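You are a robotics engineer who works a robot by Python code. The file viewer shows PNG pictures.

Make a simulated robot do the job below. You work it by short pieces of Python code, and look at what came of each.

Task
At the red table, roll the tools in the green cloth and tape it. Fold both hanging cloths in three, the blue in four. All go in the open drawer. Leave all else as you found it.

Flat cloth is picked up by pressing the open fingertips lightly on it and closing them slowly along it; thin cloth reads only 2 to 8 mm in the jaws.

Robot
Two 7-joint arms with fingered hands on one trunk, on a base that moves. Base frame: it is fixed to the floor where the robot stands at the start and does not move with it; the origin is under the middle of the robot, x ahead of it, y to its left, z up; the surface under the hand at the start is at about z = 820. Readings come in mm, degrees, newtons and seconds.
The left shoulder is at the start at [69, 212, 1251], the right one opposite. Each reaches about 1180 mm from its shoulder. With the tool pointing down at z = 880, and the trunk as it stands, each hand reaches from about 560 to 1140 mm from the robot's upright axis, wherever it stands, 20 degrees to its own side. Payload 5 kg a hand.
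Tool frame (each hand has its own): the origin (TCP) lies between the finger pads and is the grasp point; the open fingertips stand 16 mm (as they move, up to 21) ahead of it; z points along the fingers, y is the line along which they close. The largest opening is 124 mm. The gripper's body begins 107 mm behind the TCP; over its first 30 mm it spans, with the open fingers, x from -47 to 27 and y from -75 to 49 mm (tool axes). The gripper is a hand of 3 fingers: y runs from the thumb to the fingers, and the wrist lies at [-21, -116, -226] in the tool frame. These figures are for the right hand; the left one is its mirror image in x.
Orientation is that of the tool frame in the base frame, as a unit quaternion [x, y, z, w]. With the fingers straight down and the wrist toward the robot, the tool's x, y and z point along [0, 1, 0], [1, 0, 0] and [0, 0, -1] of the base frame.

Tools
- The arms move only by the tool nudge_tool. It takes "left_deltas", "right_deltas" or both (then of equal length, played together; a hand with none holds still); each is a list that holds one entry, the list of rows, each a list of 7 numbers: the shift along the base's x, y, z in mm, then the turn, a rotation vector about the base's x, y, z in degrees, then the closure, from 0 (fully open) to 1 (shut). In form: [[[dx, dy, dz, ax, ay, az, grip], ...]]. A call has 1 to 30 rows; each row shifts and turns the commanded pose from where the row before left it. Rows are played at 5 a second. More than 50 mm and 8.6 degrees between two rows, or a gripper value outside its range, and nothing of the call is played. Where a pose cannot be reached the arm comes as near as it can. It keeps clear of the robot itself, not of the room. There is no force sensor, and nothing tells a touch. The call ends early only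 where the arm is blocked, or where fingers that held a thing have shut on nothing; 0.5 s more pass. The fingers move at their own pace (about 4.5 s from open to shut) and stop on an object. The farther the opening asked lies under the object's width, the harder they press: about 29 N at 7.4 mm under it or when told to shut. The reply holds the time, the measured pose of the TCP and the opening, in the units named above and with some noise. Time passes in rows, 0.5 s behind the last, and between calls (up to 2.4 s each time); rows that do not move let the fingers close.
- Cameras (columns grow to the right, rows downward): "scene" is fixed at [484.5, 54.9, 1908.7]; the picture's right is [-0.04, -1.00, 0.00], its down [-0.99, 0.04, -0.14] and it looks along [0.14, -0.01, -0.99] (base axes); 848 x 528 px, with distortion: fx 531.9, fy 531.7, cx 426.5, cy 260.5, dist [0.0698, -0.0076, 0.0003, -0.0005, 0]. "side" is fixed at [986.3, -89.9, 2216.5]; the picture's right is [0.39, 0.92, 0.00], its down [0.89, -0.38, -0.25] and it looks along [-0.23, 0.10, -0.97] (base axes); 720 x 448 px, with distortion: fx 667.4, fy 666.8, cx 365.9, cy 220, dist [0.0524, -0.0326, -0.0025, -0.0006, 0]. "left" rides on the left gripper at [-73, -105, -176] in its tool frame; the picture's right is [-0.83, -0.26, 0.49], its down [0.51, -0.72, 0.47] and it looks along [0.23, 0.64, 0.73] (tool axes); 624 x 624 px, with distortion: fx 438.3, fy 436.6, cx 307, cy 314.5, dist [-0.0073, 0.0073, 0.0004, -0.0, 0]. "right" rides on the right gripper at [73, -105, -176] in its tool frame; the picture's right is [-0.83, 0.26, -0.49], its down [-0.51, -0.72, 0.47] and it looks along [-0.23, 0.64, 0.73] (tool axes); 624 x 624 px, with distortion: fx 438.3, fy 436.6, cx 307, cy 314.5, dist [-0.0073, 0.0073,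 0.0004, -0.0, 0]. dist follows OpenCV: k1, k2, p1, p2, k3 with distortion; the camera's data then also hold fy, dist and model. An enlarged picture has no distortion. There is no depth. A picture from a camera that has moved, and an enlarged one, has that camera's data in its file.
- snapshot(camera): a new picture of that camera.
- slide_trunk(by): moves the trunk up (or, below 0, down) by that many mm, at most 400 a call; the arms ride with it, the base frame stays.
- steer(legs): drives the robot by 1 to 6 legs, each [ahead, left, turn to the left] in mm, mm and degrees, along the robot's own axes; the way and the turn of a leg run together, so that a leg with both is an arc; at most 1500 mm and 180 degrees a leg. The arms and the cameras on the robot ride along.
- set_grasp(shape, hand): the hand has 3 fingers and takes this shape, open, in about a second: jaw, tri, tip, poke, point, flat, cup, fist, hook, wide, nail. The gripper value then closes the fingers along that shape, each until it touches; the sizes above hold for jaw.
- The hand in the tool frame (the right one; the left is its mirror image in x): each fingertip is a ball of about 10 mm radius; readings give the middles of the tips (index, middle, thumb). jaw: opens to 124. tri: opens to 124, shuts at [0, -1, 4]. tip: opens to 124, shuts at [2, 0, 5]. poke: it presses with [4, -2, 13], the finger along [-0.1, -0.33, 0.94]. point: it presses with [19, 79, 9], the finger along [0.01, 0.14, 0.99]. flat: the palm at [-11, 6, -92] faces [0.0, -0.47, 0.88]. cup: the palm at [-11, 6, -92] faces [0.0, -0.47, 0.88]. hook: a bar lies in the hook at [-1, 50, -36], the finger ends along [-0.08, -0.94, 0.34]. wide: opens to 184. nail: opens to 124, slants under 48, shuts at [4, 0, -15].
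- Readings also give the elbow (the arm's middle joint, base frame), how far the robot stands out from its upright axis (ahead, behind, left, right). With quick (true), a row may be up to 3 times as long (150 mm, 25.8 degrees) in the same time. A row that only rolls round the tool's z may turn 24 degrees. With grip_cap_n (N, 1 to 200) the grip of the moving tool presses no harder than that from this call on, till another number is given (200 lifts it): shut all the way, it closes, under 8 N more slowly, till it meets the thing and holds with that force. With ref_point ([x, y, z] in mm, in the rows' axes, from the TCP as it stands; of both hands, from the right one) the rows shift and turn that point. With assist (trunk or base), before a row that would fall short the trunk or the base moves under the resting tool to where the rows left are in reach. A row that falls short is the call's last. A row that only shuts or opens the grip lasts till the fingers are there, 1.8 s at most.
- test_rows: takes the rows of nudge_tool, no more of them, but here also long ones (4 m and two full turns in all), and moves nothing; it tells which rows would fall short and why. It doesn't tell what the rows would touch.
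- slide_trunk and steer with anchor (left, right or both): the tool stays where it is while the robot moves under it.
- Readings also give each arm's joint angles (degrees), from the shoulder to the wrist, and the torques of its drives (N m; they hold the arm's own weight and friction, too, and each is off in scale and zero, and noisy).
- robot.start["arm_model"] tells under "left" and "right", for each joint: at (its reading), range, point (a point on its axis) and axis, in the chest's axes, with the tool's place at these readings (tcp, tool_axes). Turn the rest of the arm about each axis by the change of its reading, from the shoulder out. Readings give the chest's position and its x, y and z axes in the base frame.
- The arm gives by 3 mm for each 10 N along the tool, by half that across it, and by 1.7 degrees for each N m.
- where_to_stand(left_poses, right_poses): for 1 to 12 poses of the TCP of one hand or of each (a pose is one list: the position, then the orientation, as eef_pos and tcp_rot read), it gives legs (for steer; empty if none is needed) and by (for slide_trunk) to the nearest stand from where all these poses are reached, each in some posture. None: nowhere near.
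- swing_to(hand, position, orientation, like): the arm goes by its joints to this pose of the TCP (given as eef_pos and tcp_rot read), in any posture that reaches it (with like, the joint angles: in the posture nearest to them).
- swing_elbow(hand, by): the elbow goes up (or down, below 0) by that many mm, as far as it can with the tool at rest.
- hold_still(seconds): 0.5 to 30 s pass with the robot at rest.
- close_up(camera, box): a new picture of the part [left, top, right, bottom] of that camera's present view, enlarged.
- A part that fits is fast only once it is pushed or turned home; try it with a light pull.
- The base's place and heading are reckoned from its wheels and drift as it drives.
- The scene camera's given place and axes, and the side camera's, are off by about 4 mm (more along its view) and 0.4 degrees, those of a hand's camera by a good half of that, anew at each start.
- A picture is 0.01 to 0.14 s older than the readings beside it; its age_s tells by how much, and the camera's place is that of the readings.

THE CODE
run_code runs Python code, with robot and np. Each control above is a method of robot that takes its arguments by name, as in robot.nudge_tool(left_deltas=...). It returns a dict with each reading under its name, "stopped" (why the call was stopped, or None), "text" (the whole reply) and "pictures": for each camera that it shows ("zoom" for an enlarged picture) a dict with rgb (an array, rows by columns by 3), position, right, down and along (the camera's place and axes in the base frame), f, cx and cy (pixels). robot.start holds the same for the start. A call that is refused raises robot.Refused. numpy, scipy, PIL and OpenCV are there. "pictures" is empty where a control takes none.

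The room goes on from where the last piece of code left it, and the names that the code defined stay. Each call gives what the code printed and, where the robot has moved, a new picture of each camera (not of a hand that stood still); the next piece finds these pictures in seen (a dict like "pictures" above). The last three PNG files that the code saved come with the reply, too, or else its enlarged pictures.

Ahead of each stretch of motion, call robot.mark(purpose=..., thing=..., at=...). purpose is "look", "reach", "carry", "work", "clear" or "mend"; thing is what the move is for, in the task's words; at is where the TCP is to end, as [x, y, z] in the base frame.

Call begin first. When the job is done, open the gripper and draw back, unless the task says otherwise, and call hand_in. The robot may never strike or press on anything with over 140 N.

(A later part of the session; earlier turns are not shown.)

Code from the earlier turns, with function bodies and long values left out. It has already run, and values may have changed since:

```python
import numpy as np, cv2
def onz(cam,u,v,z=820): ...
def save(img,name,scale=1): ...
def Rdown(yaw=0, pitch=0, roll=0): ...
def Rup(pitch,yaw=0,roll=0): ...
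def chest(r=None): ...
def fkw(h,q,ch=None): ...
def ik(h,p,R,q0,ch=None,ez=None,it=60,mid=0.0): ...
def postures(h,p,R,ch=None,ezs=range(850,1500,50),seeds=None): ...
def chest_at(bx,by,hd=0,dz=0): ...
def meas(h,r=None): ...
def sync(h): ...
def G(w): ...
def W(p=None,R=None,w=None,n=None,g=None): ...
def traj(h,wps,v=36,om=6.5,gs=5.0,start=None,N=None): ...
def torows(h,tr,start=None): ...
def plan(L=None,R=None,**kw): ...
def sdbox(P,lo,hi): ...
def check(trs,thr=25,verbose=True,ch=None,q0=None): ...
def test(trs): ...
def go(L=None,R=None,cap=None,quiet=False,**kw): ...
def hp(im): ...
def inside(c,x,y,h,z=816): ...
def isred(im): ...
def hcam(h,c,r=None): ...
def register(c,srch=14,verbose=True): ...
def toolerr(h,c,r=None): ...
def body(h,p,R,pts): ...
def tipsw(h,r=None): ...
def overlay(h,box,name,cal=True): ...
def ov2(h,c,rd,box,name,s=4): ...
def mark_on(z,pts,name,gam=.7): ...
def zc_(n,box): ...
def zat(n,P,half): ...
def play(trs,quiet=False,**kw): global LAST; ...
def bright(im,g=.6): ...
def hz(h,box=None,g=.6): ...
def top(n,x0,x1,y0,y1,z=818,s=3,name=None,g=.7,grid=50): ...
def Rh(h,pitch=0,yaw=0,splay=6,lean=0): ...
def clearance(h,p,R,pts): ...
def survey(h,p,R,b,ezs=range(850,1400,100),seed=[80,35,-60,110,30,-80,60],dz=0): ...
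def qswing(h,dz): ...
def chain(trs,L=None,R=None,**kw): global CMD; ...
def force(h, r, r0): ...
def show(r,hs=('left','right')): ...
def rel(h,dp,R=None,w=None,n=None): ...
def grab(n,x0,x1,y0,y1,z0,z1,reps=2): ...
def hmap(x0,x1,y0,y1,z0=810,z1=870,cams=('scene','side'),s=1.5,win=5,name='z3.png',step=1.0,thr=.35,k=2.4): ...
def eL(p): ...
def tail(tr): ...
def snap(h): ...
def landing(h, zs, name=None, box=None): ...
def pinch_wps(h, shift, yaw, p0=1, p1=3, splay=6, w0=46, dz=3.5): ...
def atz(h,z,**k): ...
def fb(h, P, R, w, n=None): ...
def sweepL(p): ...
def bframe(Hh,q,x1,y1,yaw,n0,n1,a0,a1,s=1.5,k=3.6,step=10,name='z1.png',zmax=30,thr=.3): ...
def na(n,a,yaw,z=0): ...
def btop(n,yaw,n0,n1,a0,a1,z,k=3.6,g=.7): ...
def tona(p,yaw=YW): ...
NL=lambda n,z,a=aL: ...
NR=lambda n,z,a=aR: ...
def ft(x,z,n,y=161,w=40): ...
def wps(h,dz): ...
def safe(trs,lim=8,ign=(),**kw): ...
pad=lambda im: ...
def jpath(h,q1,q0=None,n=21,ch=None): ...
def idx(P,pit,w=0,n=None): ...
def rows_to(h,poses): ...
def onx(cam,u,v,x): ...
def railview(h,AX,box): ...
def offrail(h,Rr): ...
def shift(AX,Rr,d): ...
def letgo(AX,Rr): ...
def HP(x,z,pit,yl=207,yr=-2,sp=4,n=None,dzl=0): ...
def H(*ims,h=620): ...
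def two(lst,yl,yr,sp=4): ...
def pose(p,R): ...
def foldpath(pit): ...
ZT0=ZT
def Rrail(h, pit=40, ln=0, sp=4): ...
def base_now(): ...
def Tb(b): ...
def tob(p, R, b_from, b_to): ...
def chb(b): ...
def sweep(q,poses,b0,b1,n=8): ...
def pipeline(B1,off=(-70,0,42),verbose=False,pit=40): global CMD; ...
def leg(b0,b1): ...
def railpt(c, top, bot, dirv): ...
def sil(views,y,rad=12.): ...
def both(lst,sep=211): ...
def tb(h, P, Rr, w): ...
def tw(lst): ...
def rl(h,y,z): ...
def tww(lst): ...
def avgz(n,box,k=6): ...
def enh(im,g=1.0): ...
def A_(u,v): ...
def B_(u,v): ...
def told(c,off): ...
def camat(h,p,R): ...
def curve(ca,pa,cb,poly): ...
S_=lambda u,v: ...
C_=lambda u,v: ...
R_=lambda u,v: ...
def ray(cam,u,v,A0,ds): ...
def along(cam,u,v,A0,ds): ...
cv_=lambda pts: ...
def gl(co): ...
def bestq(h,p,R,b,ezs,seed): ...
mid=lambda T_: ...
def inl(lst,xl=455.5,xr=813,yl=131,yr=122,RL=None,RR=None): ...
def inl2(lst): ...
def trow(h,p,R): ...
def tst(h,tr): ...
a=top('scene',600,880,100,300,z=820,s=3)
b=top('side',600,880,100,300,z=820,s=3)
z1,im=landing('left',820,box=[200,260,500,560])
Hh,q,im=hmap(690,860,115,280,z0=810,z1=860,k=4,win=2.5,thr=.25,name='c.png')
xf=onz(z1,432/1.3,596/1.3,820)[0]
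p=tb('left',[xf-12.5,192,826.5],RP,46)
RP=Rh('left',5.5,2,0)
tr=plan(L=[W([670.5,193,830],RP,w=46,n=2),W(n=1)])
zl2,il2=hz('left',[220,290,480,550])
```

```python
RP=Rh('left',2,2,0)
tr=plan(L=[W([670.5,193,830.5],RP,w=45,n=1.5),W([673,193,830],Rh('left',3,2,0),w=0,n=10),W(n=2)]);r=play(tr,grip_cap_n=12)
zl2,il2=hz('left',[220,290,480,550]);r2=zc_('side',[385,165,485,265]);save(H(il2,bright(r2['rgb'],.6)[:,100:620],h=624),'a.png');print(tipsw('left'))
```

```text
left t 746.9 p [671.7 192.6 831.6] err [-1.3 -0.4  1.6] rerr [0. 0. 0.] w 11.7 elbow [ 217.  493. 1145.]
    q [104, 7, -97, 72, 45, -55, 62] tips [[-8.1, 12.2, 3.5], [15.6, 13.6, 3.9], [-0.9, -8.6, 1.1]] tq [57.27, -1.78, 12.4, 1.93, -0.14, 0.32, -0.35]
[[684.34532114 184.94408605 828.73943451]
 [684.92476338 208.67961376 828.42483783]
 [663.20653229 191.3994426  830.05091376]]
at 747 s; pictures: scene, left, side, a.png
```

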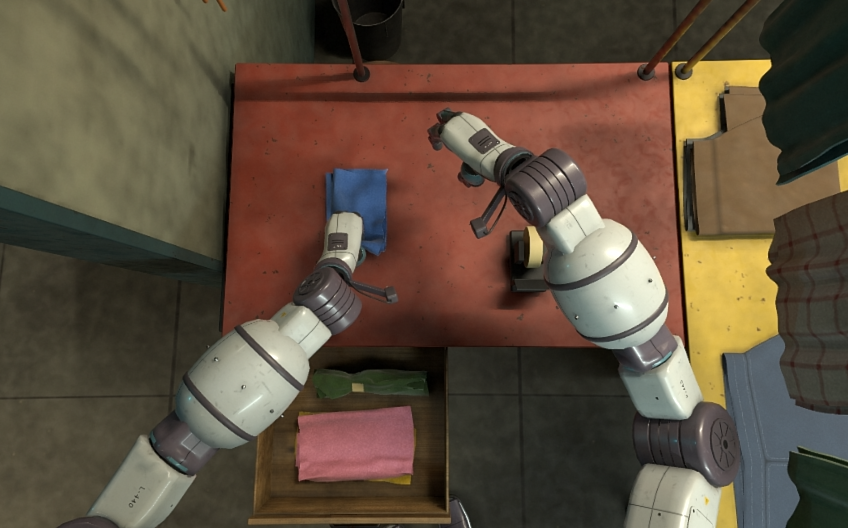

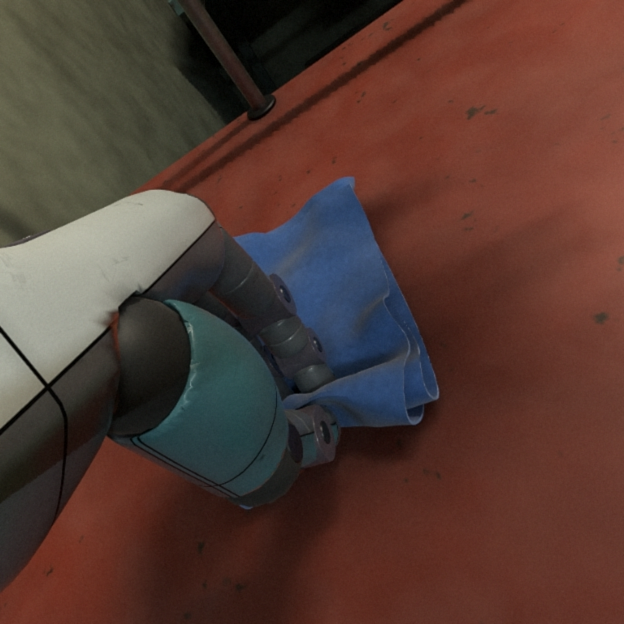

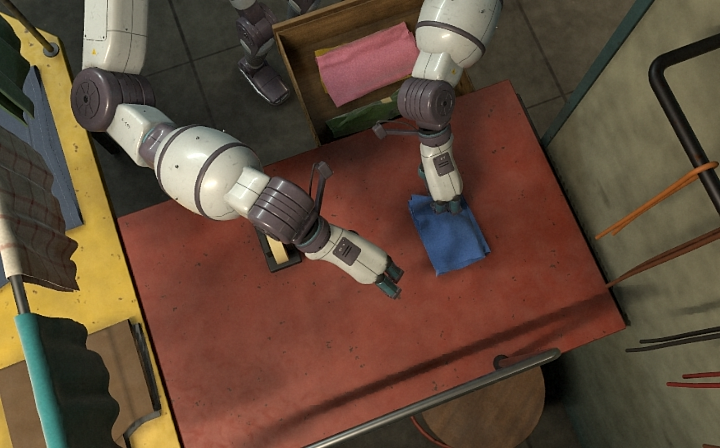

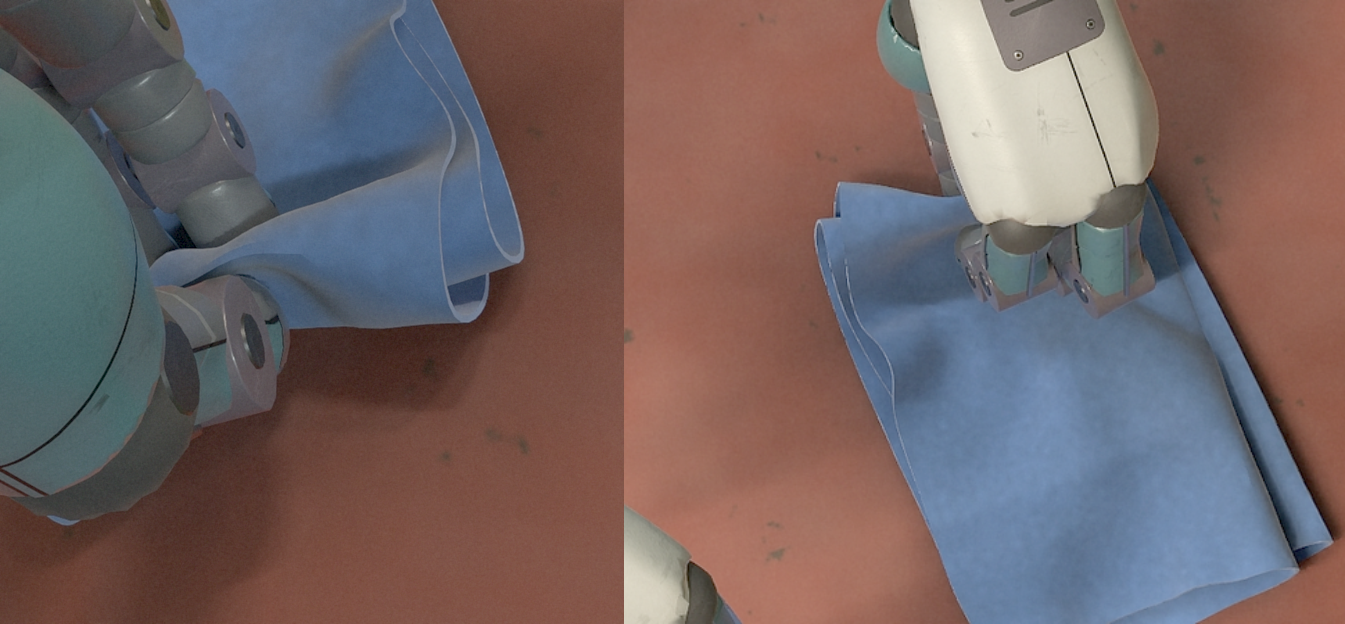

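```python
robot.mark(purpose='carry',thing='blue cloth: folded packet',at=[255,315,720])
tr=plan(L=[W([680,193,870],Rh('left',2,2,0)),W([690,193,935],Rh('left',2,0,0))],v=20);safe(tr,lim=20,thr=50,ign=('table',));r=play(tr,grip_cap_n=12)
zl2,il2=hz('left',[220,290,540,610]);r2=zc_('side',[385,165,485,265]);save(H(il2,bright(r2['rgb'],.6)[:,100:620],h=624),'a.png')
```

```text
left N 7 near: {} unreach [] elbow [ 226.  495. 1201.] q [110.   7. -93.  72.  55. -58.  55.]
arm-arm (127, 'cam', 'cam', 6)
left t 748.8 p [689.2 192.7 935.8] err [-0.8 -0.3  0.8] rerr [ 0.1 -0.  -0.2] w 10.9 elbow [ 227.  495. 1203.]
    q [111, 7, -93, 72, 55, -58, 55] tips [[-9.0, 12.4, 3.7], [15.5, 13.4, 3.1], [-0.9, -8.6, 1.1]] tq [61.18, -0.89, 14.06, 0.81, -0.4, 0.63, -0.28]
at 749 s; pictures: scene, left, side, a.png
```

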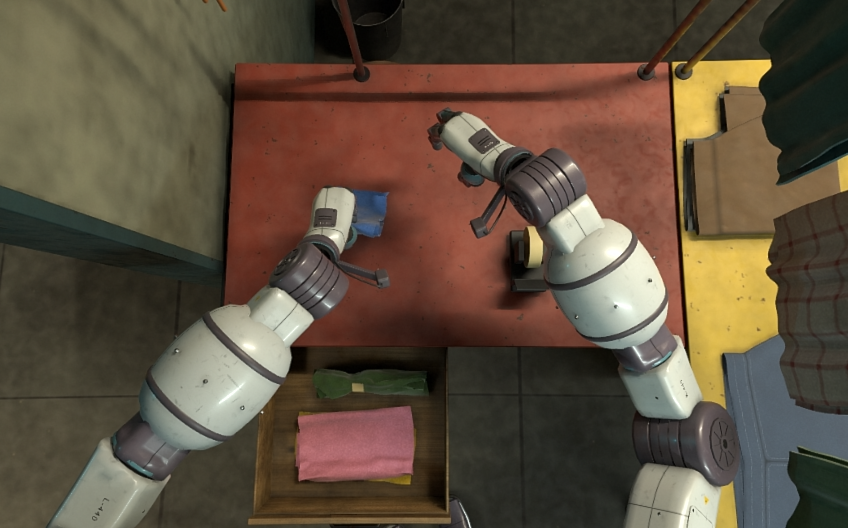

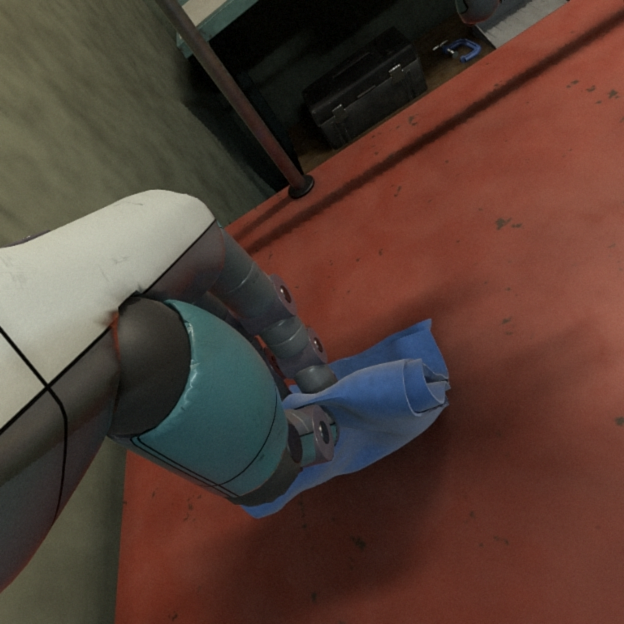

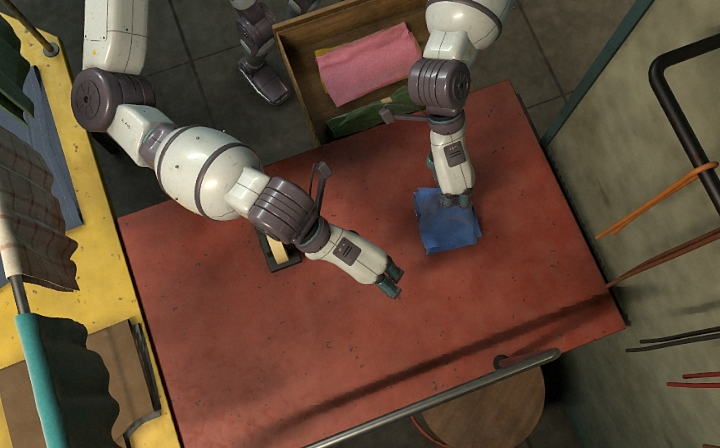

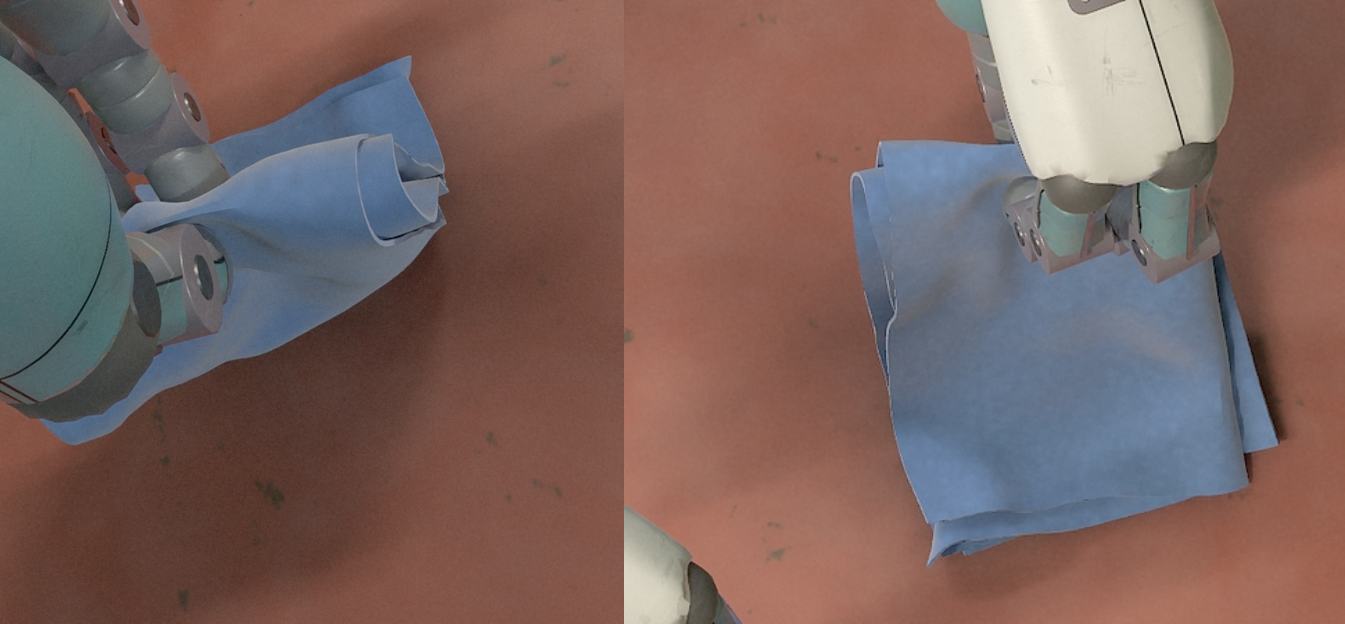

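```python
tr=plan(L=[W([685,192,1025],Rh('left',2,-6,0)),W([560,180,1045],Rh('left',1,-30,0)),W([385,150,1030],Rh('left',0,-62,0)),W([262,132,975],Rh('left',0,-84,0)),W([238,130,915],Rh('left',0,-88,0))],v=34)
safe(tr,lim=20,thr=60);tst('left',tr);r=play(tr,grip_cap_n=12)
```

```text
left N 20 near: {} unreach [] elbow [  97.  660. 1157.] q [103.  32. -92. 126.  87. -53. -18.]
arm-arm (125, 'cam', 'cam', 0)
every row is in reach
left 
left t 753.6 p [238.3 129.6 915.2] err [ 0.3 -0.4  0.2] rerr [ 0.  -0.1  0.1] w 10.9 elbow [  97.  660. 1157.]
    q [103, 32, -92, 126, 86, -53, -18] tips [[-9.0, 12.4, 3.7], [16.3, 12.5, 2.5], [-0.9, -8.6, 1.1]] tq [42.33, 0.68, 13.22, 4.14, 0.82, 0.85, -0.32]
at 754 s; pictures: scene, left, side
```

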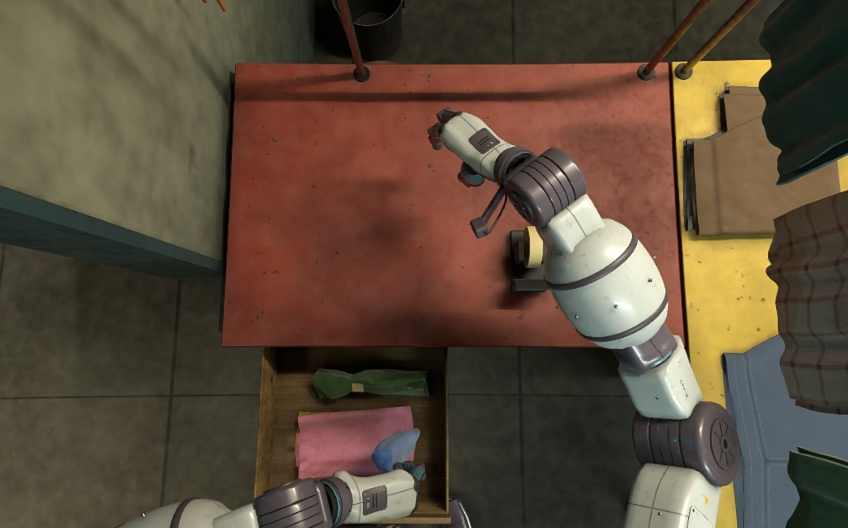

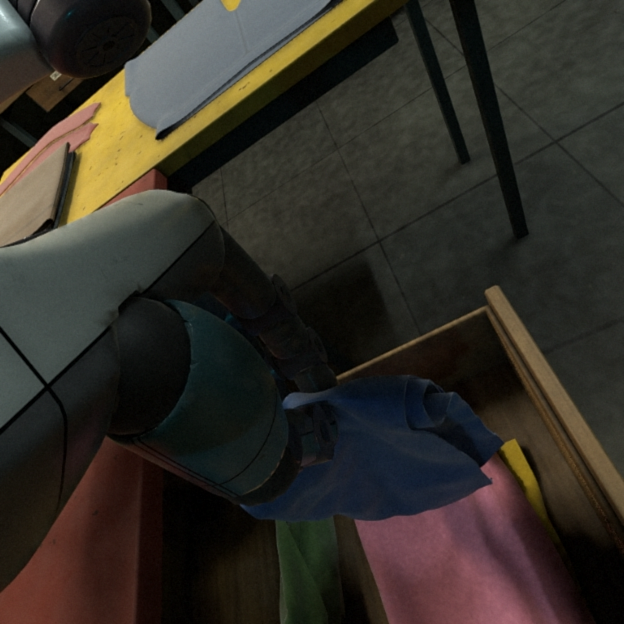

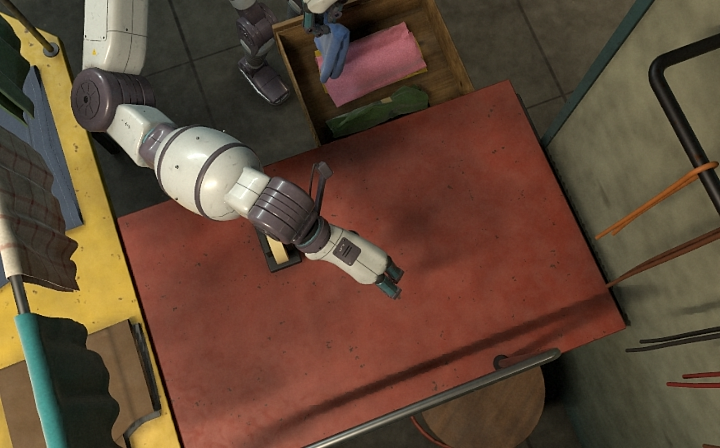

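```python
a=top('scene',120,380,40,400,z=740,s=2,g=.6);b=top('side',120,380,40,400,z=740,s=2,g=.6)
save(H(a,b,h=520),'b.png')
zl2,il2=hz('left',[220,300,540,620]);save(il2,'a.png',1.3);print(tipsw('left'))
```

```text
[[229.75950066 116.88427101 911.4824595 ]
 [255.04426062 117.69479669 912.73304426]
 [237.09328468 138.16207912 914.09789328]]
at 755 s; pictures: b.png, a.png
```

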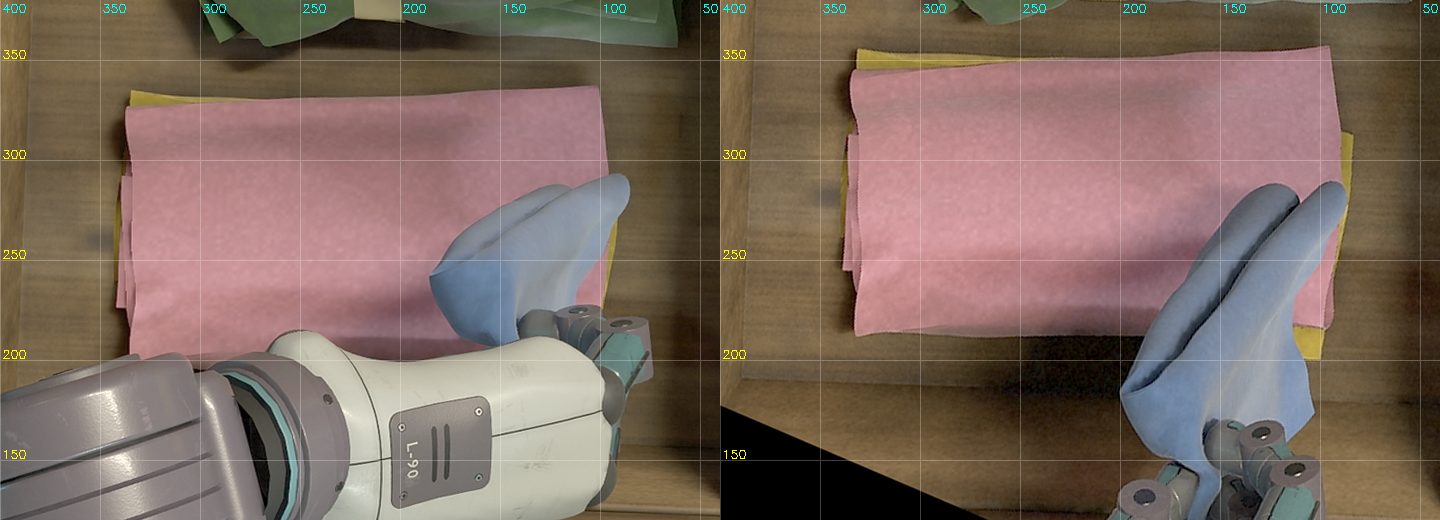

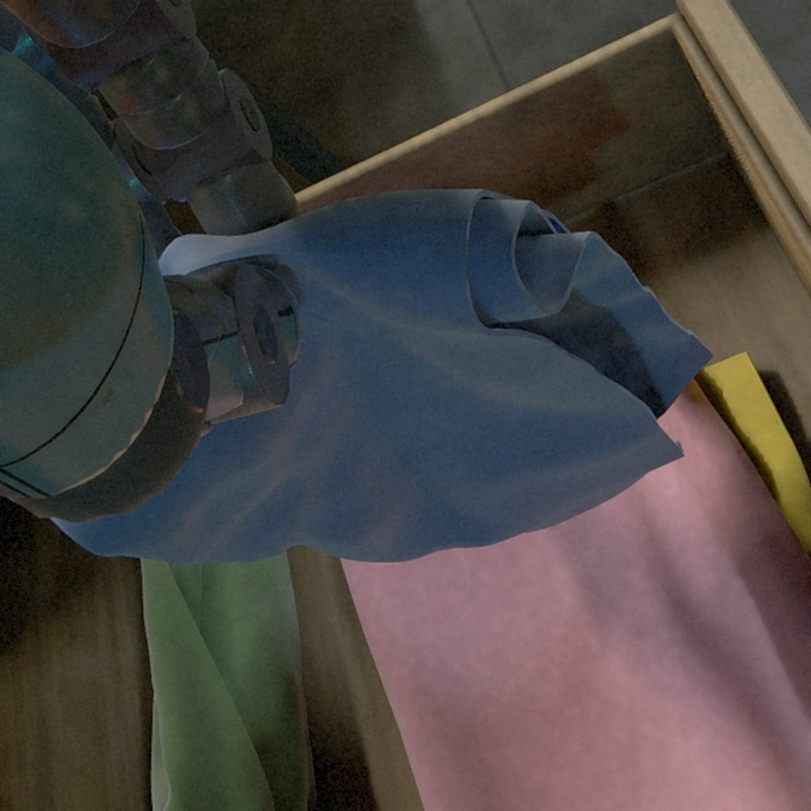

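```python
RD=Rh('left',0,-89,0)
tr=plan(L=[W([240,148,876],RD,n=3),W([241,186,849],RD,n=2),W([242,236,808],Rh('left',-3,-89,0),n=2.8),W([242,273,762],Rh('left',-6,-89,0),n=2.6),W([242,290,728],Rh('left',-8,-89,0),n=2.6)],v=24)
safe(tr,lim=20,thr=60);tst('left',tr);r=play(tr,grip_cap_n=12)
a=top('scene',120,380,40,400,z=685,s=2,g=.6);b=top('side',120,380,40,400,z=685,s=2,g=.6)
save(H(a,b,h=520),'b.png')
zl2,il2=hz('left',[220,220,540,540]);save(il2,'a.png',1.3)
```

```text
left N 13 near: {} unreach [] elbow [   5.  707. 1106.] q [  94.   43. -101.  115.   83.  -50.  -42.]
arm-arm (285, 'fing', 'upper', 0)
every row is in reach
left 
left t 757.9 p [241.7 289.4 727.8] err [-0.3 -0.6 -0.2] rerr [-0.1 -0.1 -0.1] w 10.9 elbow [   4.  707. 1104.]
    q [94, 43, -101, 115, 83, -51, -42] tips [[-9.0, 12.4, 3.7], [16.3, 12.5, 2.5], [-0.9, -8.6, 1.1]] tq [41.53, 3.3, 12.27, 7.39, 0.86, 0.54, -0.32]
at 758 s; pictures: scene, left, side, b.png, a.png
```

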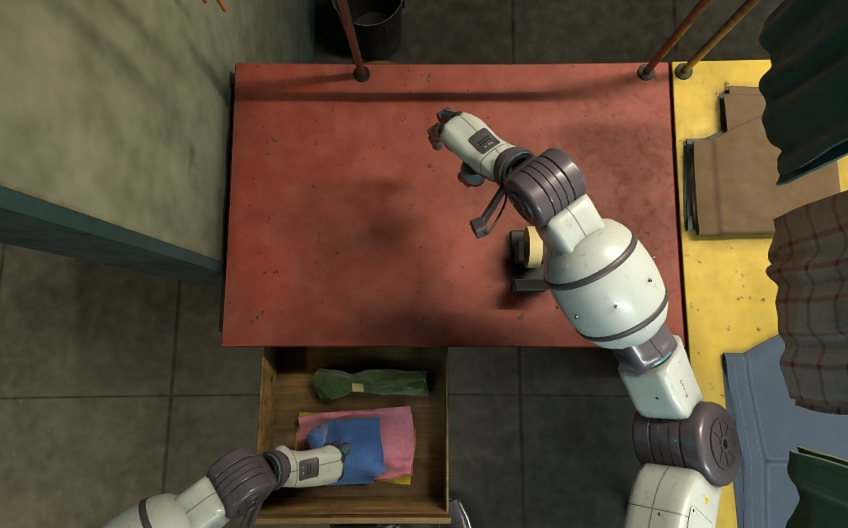

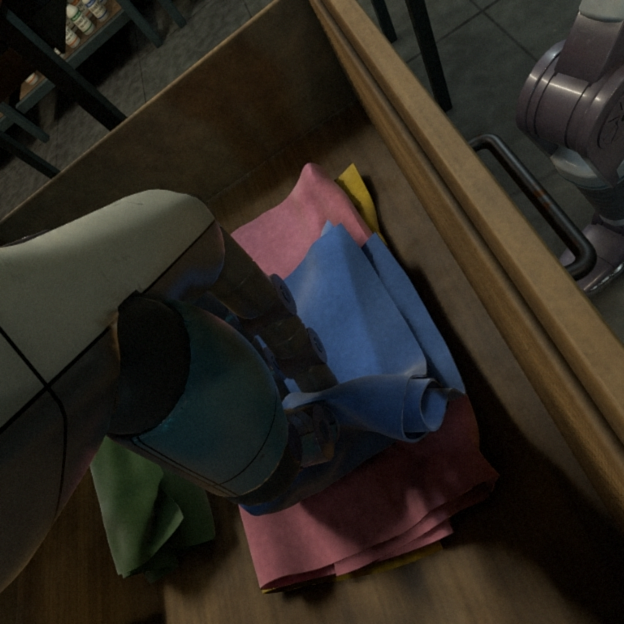

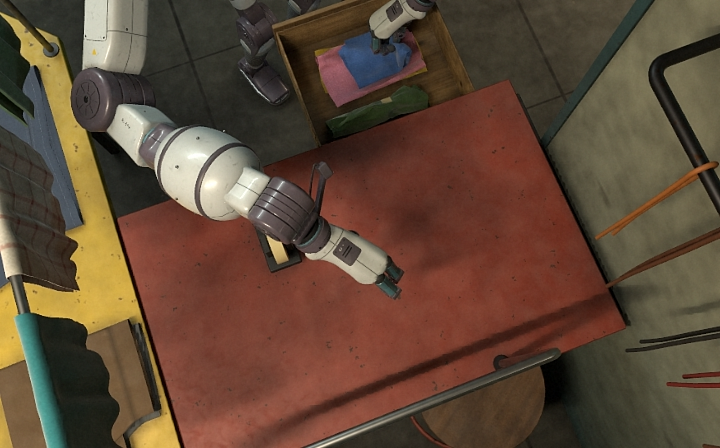

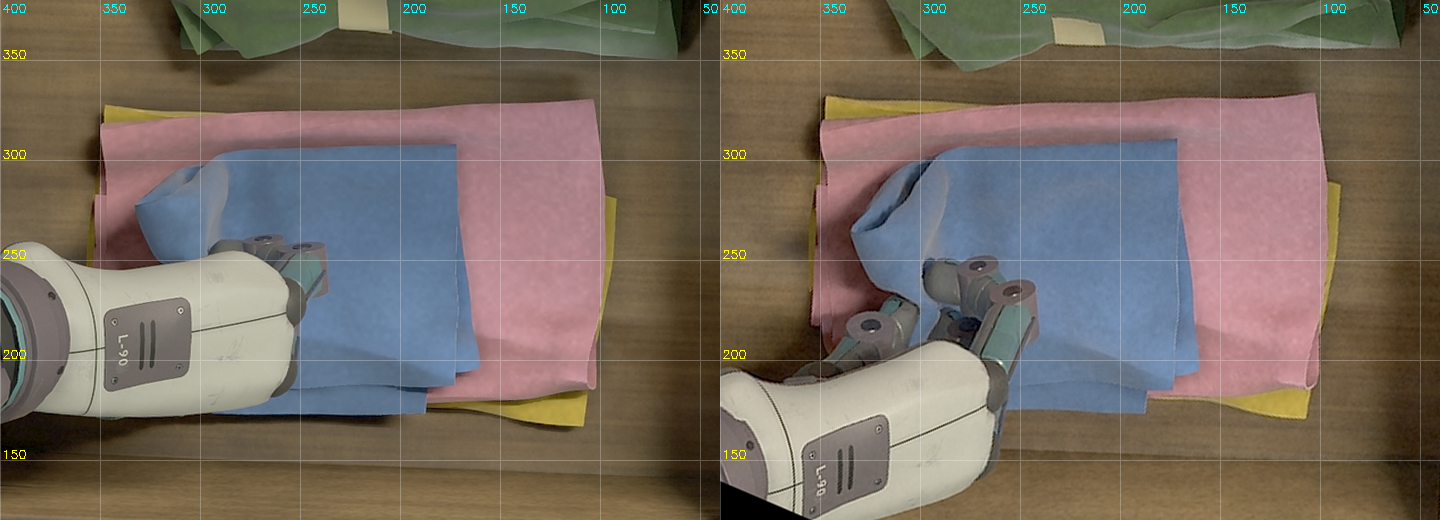

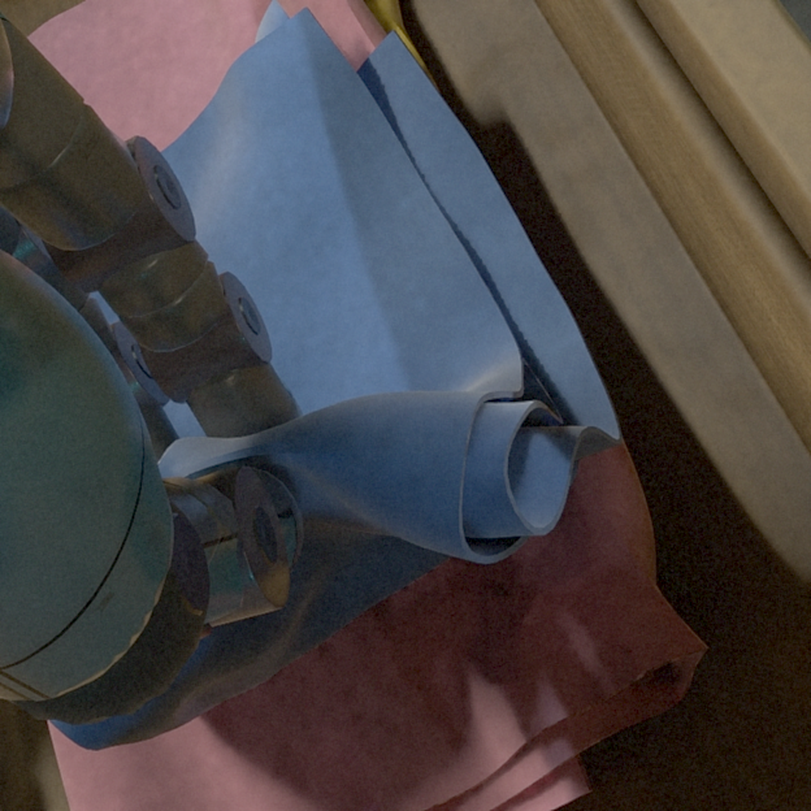

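```python
tr=plan(L=[W([242,311,707],Rh('left',-12,-89,0),n=3)],v=24)
safe(tr,lim=20,thr=60);r=play(tr,grip_cap_n=12)
robot.mark(purpose='clear',thing='blue cloth',at=[250,345,900])
tr=plan(L=[W([242,311,707],w=8,n=1),W([242,322,708],Rh('left',-14,-89,0),w=28,n=5),W([242,345,718],Rh('left',-22,-89,0),w=30,n=3),W([244,348,760],Rh('left',-20,-89,0),w=34,n=2.5)],v=24)
safe(tr,lim=15,thr=60);tst('left',tr);r=play(tr,grip_cap_n=12)
a=top('scene',120,380,40,400,z=685,s=2,g=.6);b=top('side',120,380,40,400,z=685,s=2,g=.6)
save(H(a,b,h=520),'b.png')
zl2,il2=hz('left',[220,220,540,540]);save(il2,'a.png',1.3)
```

```text
left N 3 near: {'drL': (54, 'thumb', 2)} unreach [] elbow [   5.  706. 1103.] q [  94.   43. -103.  114.   79.  -52.  -41.]
arm-arm (495, 'upper', 'upper', 1)
left t 759.0 p [241.9 310.6 707.8] err [-0.1 -0.4  0.8] rerr [ 0.2  0.  -0.1] w 10.9 elbow [   5.  705. 1102.]
    q [94, 43, -102, 114, 79, -52, -41] tips [[-9.0, 12.4, 3.7], [16.3, 12.5, 2.5], [-0.9, -8.6, 1.1]] tq [41.69, 3.51, 11.64, 7.22, 0.74, 0.46, -0.35]
left N 12 near: {'drL': (44, 'thumb', 7)} unreach [] elbow [   7.  717. 1141.] q [ 100.   44. -103.  118.   78.  -61.  -36.]
arm-arm (491, 'wrist', 'upper', 11)
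every row is in reach
left 
left t 761.9 p [243.7 347.7 760.9] err [-0.3 -0.3  0.9] rerr [0.2 0.1 0.2] w 32.5 elbow [  10.  716. 1144.]
    q [100, 44, -103, 118, 78, -60, -35] tips [[-9.0, 26.3, 5.1], [16.2, 27.0, 5.1], [0.6, -27.5, 3.0]] tq [41.81, 2.41, 12.19, 5.99, 0.79, 0.32, -0.36]
at 762 s; pictures: scene, left, side, b.png, a.png
```

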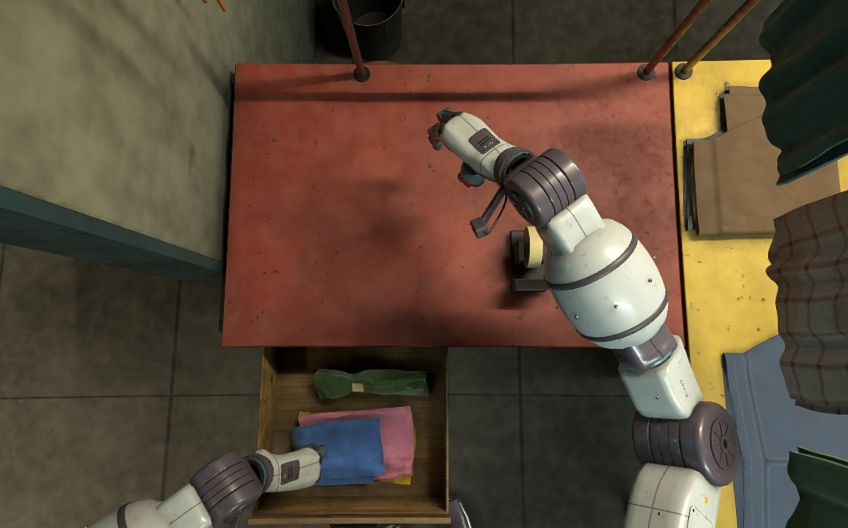

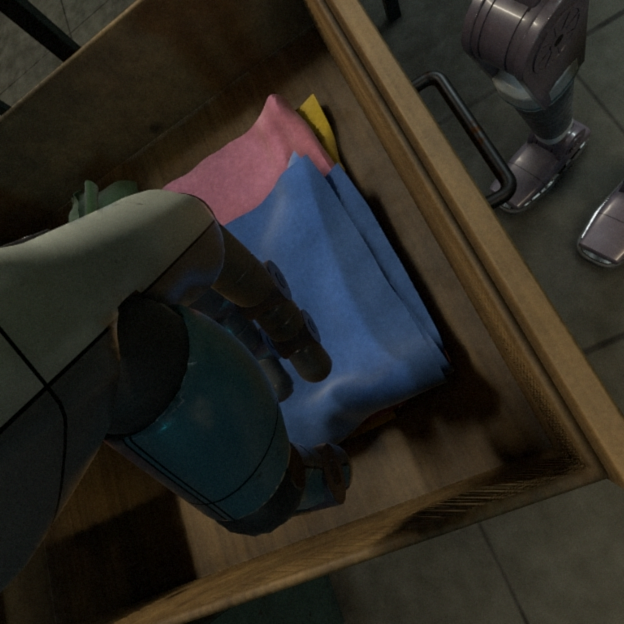

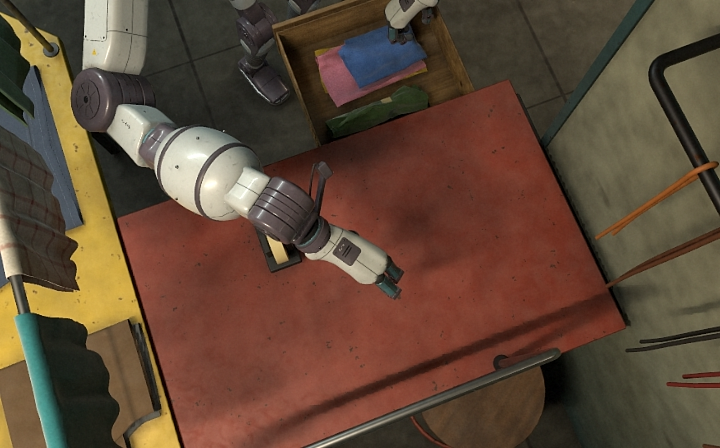

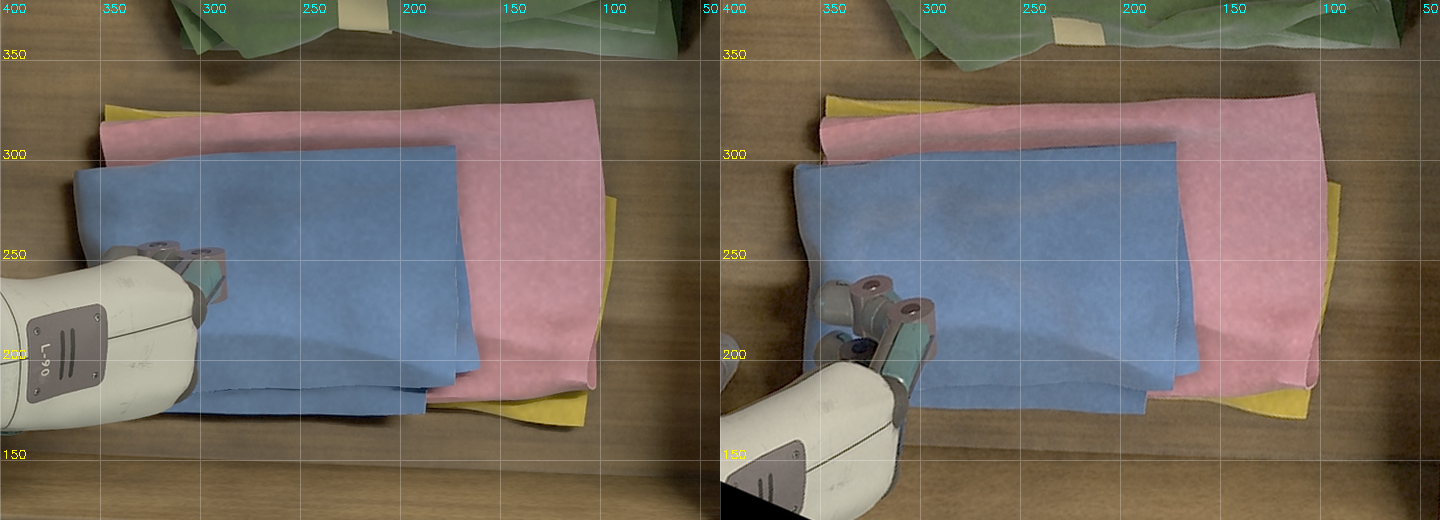

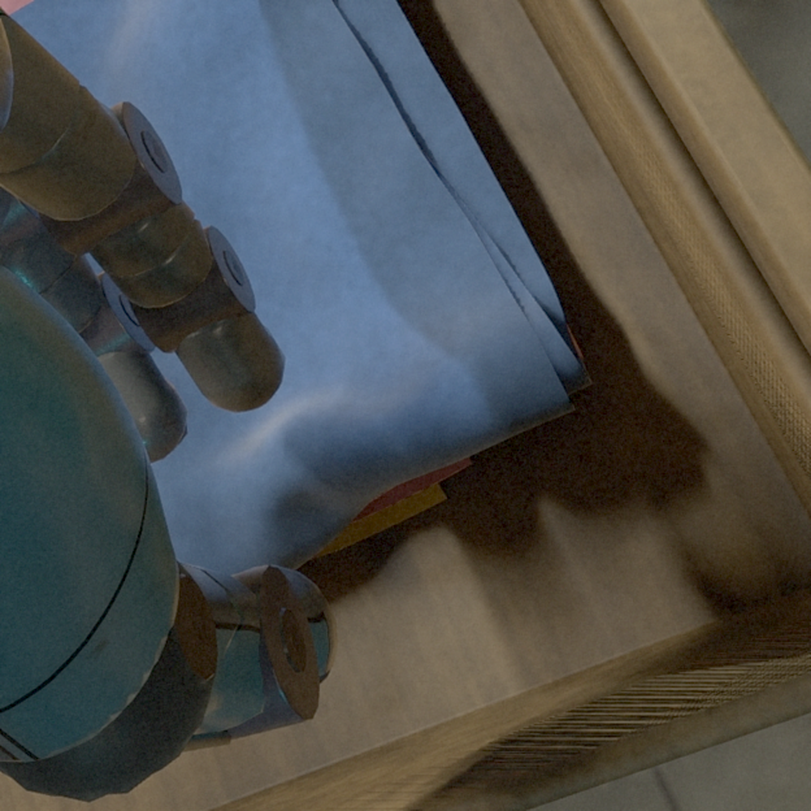

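```python
robot.mark(purpose='clear',thing='drawer with the cloths',at=[290,520,1000])
tr=plan(L=[W([255,370,870],Rh('left',-12,-75,0),w=62),W([310,540,990],Rh('left',0,-35,0),w=124)],R=[W([765,-15,1005],Rh('right',10,24,0,4),w=66),W([700,-10,1040],Rh('right',10,12,0,4),w=124)],v=34,gs=6)
safe(tr,lim=20,thr=60);r=play(tr,grip_cap_n=200)
a=top('scene',110,480,20,430,z=680,s=2,g=.65);b=top('side',110,480,20,430,z=680,s=2,g=.65)
save(H(a,b,h=660),'b.png')
ZT=662
Hh,q,im=hmap(150,430,50,390,z0=655,z1=725,k=3,win=2.5,thr=.3,name='a.png')
ZT=ZT0
```

```text
left N 17 near: {} unreach [] elbow [-186.  783. 1233.] q [110.  71. -88. 117.  94. -52. -12.]
right N 17 near: {'sidecloth': (29, 'fore', 16)} unreach [] elbow [ 279. -366. 1052.] q [ 68.  54. -25. 105.  43. -77.  36.]
arm-arm (469, 'fing', 'cam', 8)
left t 765.7 p [310.2 539.6 990.9] err [ 0.2 -0.4  0.9] rerr [ 0.1  0.1 -0.2] w 108.7 elbow [-185.  783. 1232.]
    q [110, 70, -87, 117, 94, -52, -12] tips [[-9.3, 62.9, 6.3], [16.6, 62.7, 5.7], [0.3, -64.7, 3.9]] tq [35.98, 3.29, 14.29, 0.87, 0.53, 0.84, -0.22]
right t 765.7 p [ 699.5  -10.4 1041.4] err [-0.5 -0.4  1.4] rerr [-0.3 -0.3  0.3] w 118.3 elbow [ 278. -366. 1052.]
    q [67, 54, -24, 105, 42, -77, 36] tips [[9.2, 68.9, 3.7], [-16.3, 71.2, 5.2], [-0.1, -71.2, 1.7]] tq [28.41, 23.5, 12.9, 8.49, -0.65, 1.51, 0.12]
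at 766 s; pictures: scene, right, left, side, b.png, a.png
```

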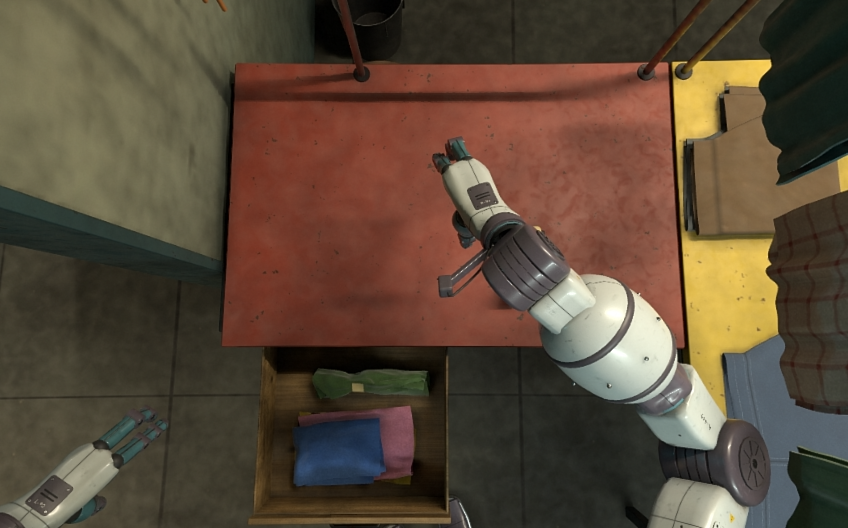

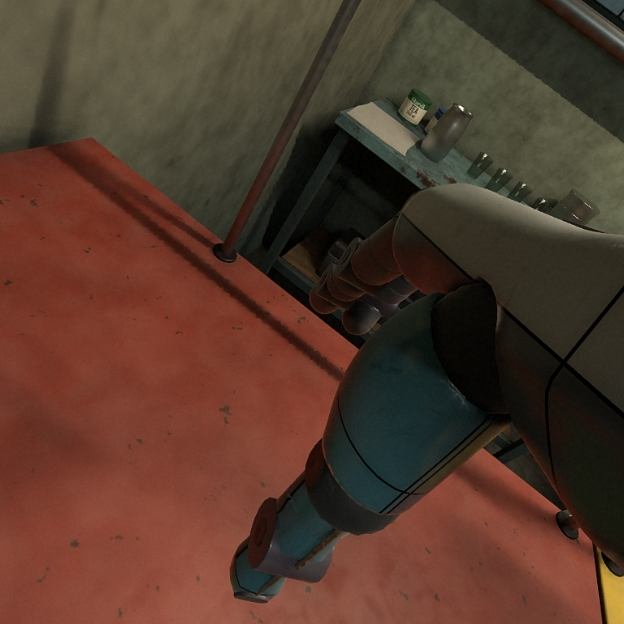

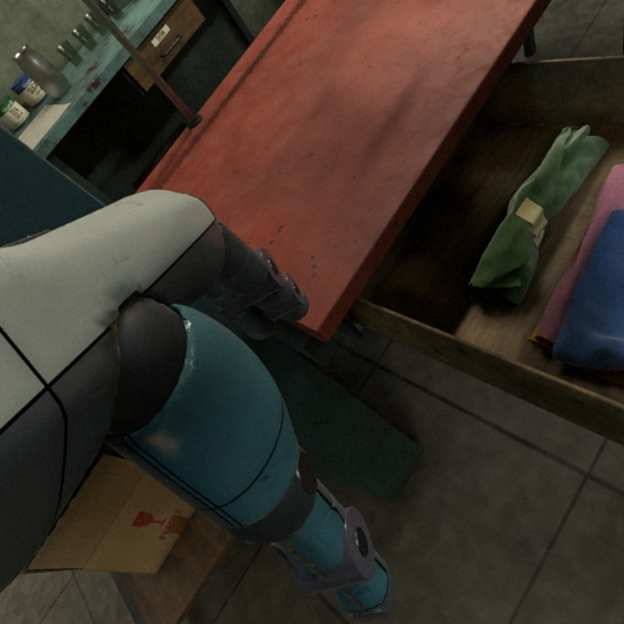

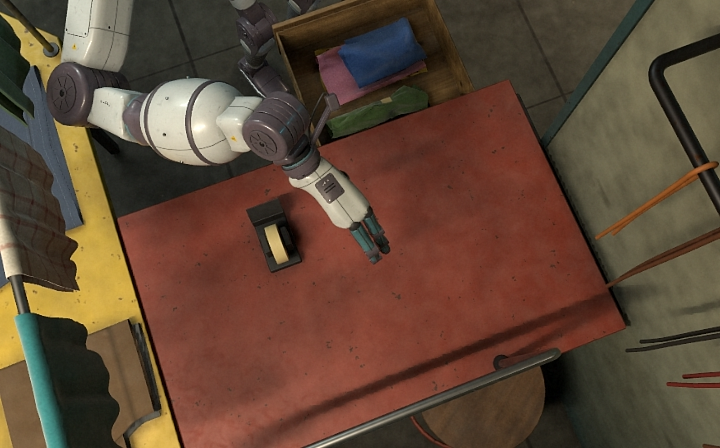

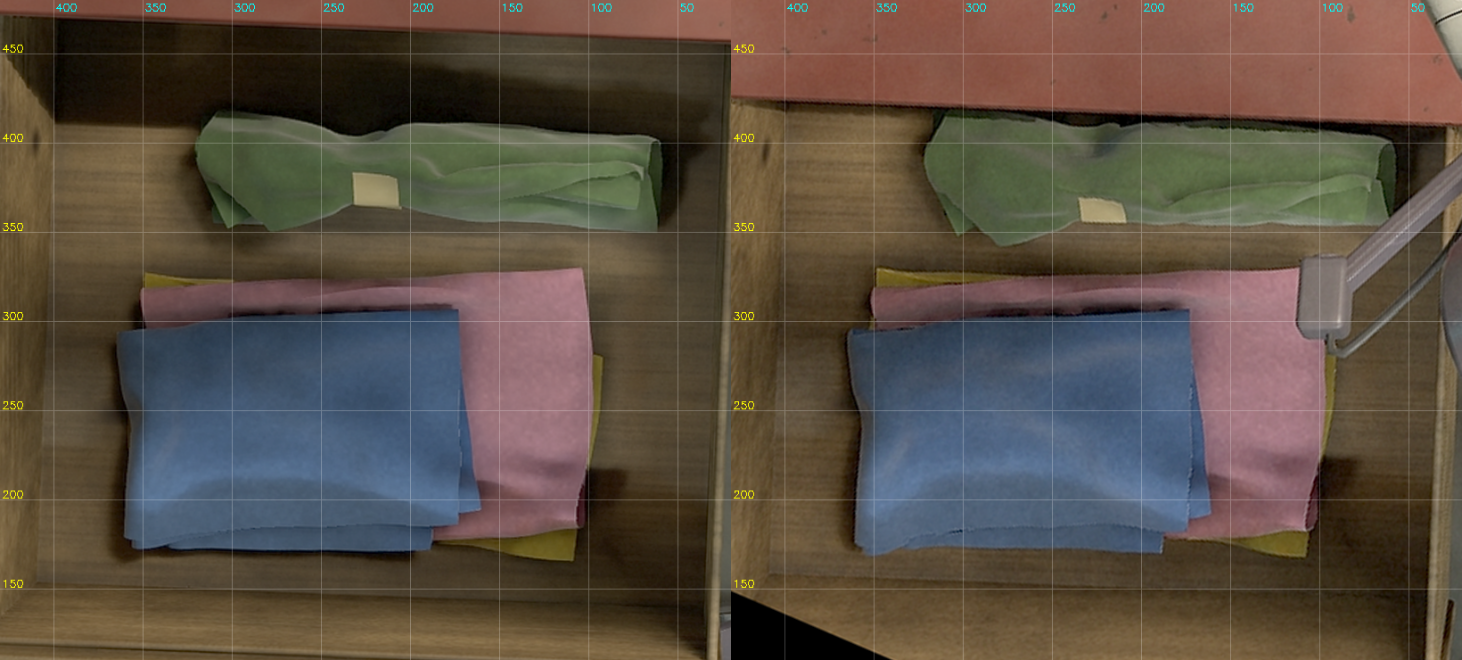

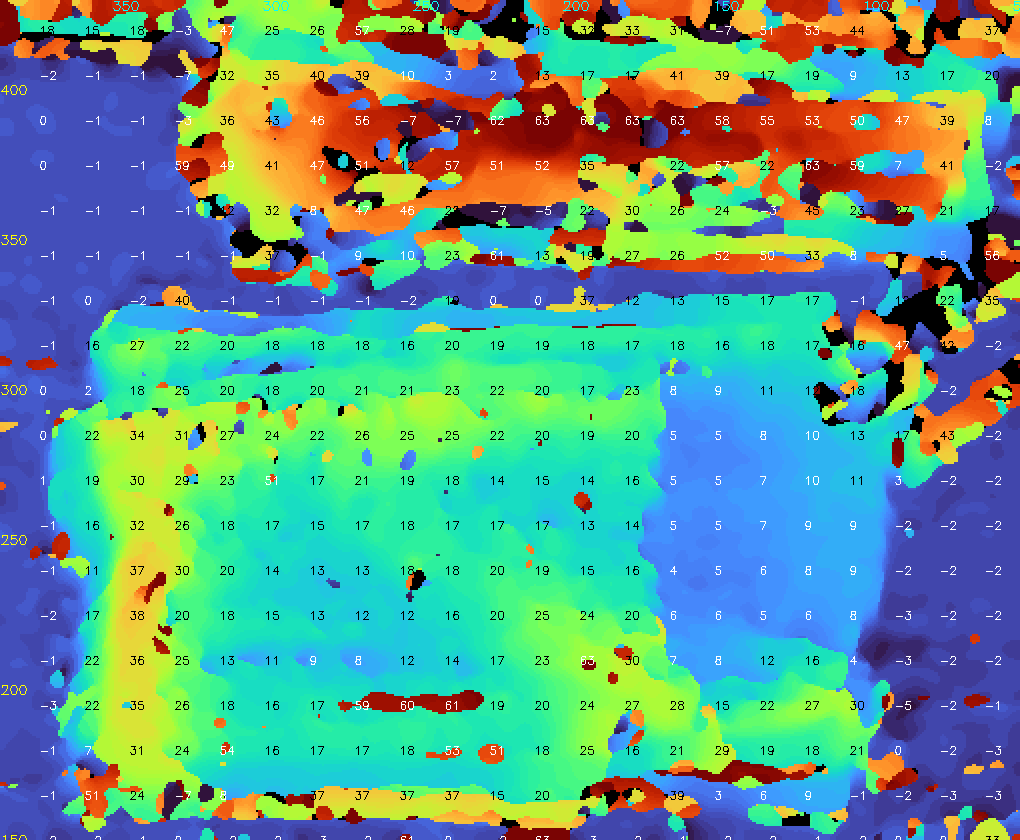

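```python
z1=avgz('scene',[340,400,425,495],3);z2=avgz('side',[312,20,400,110],3)
save(H(bright(z1['rgb'].astype(np.uint8),.55)[:,150:700],bright(z2['rgb'].astype(np.uint8),.55)[:,100:620],h=700),'a.png')
s0=robot.start['pictures'];s1={n:snap(n) for n in('scene','side')}
save(np.vstack([H(s0['scene']['rgb'],s0['side']['rgb'],h=440),H(s1['scene']['rgb'],s1['side']['rgb'],h=440)]),'b.png')
z3=zc_('left',[450,110,624,330]);save(bright(z3['rgb'],.55),'c.png')
```

```text
at 770 s; pictures: a.png, b.png, c.png
```

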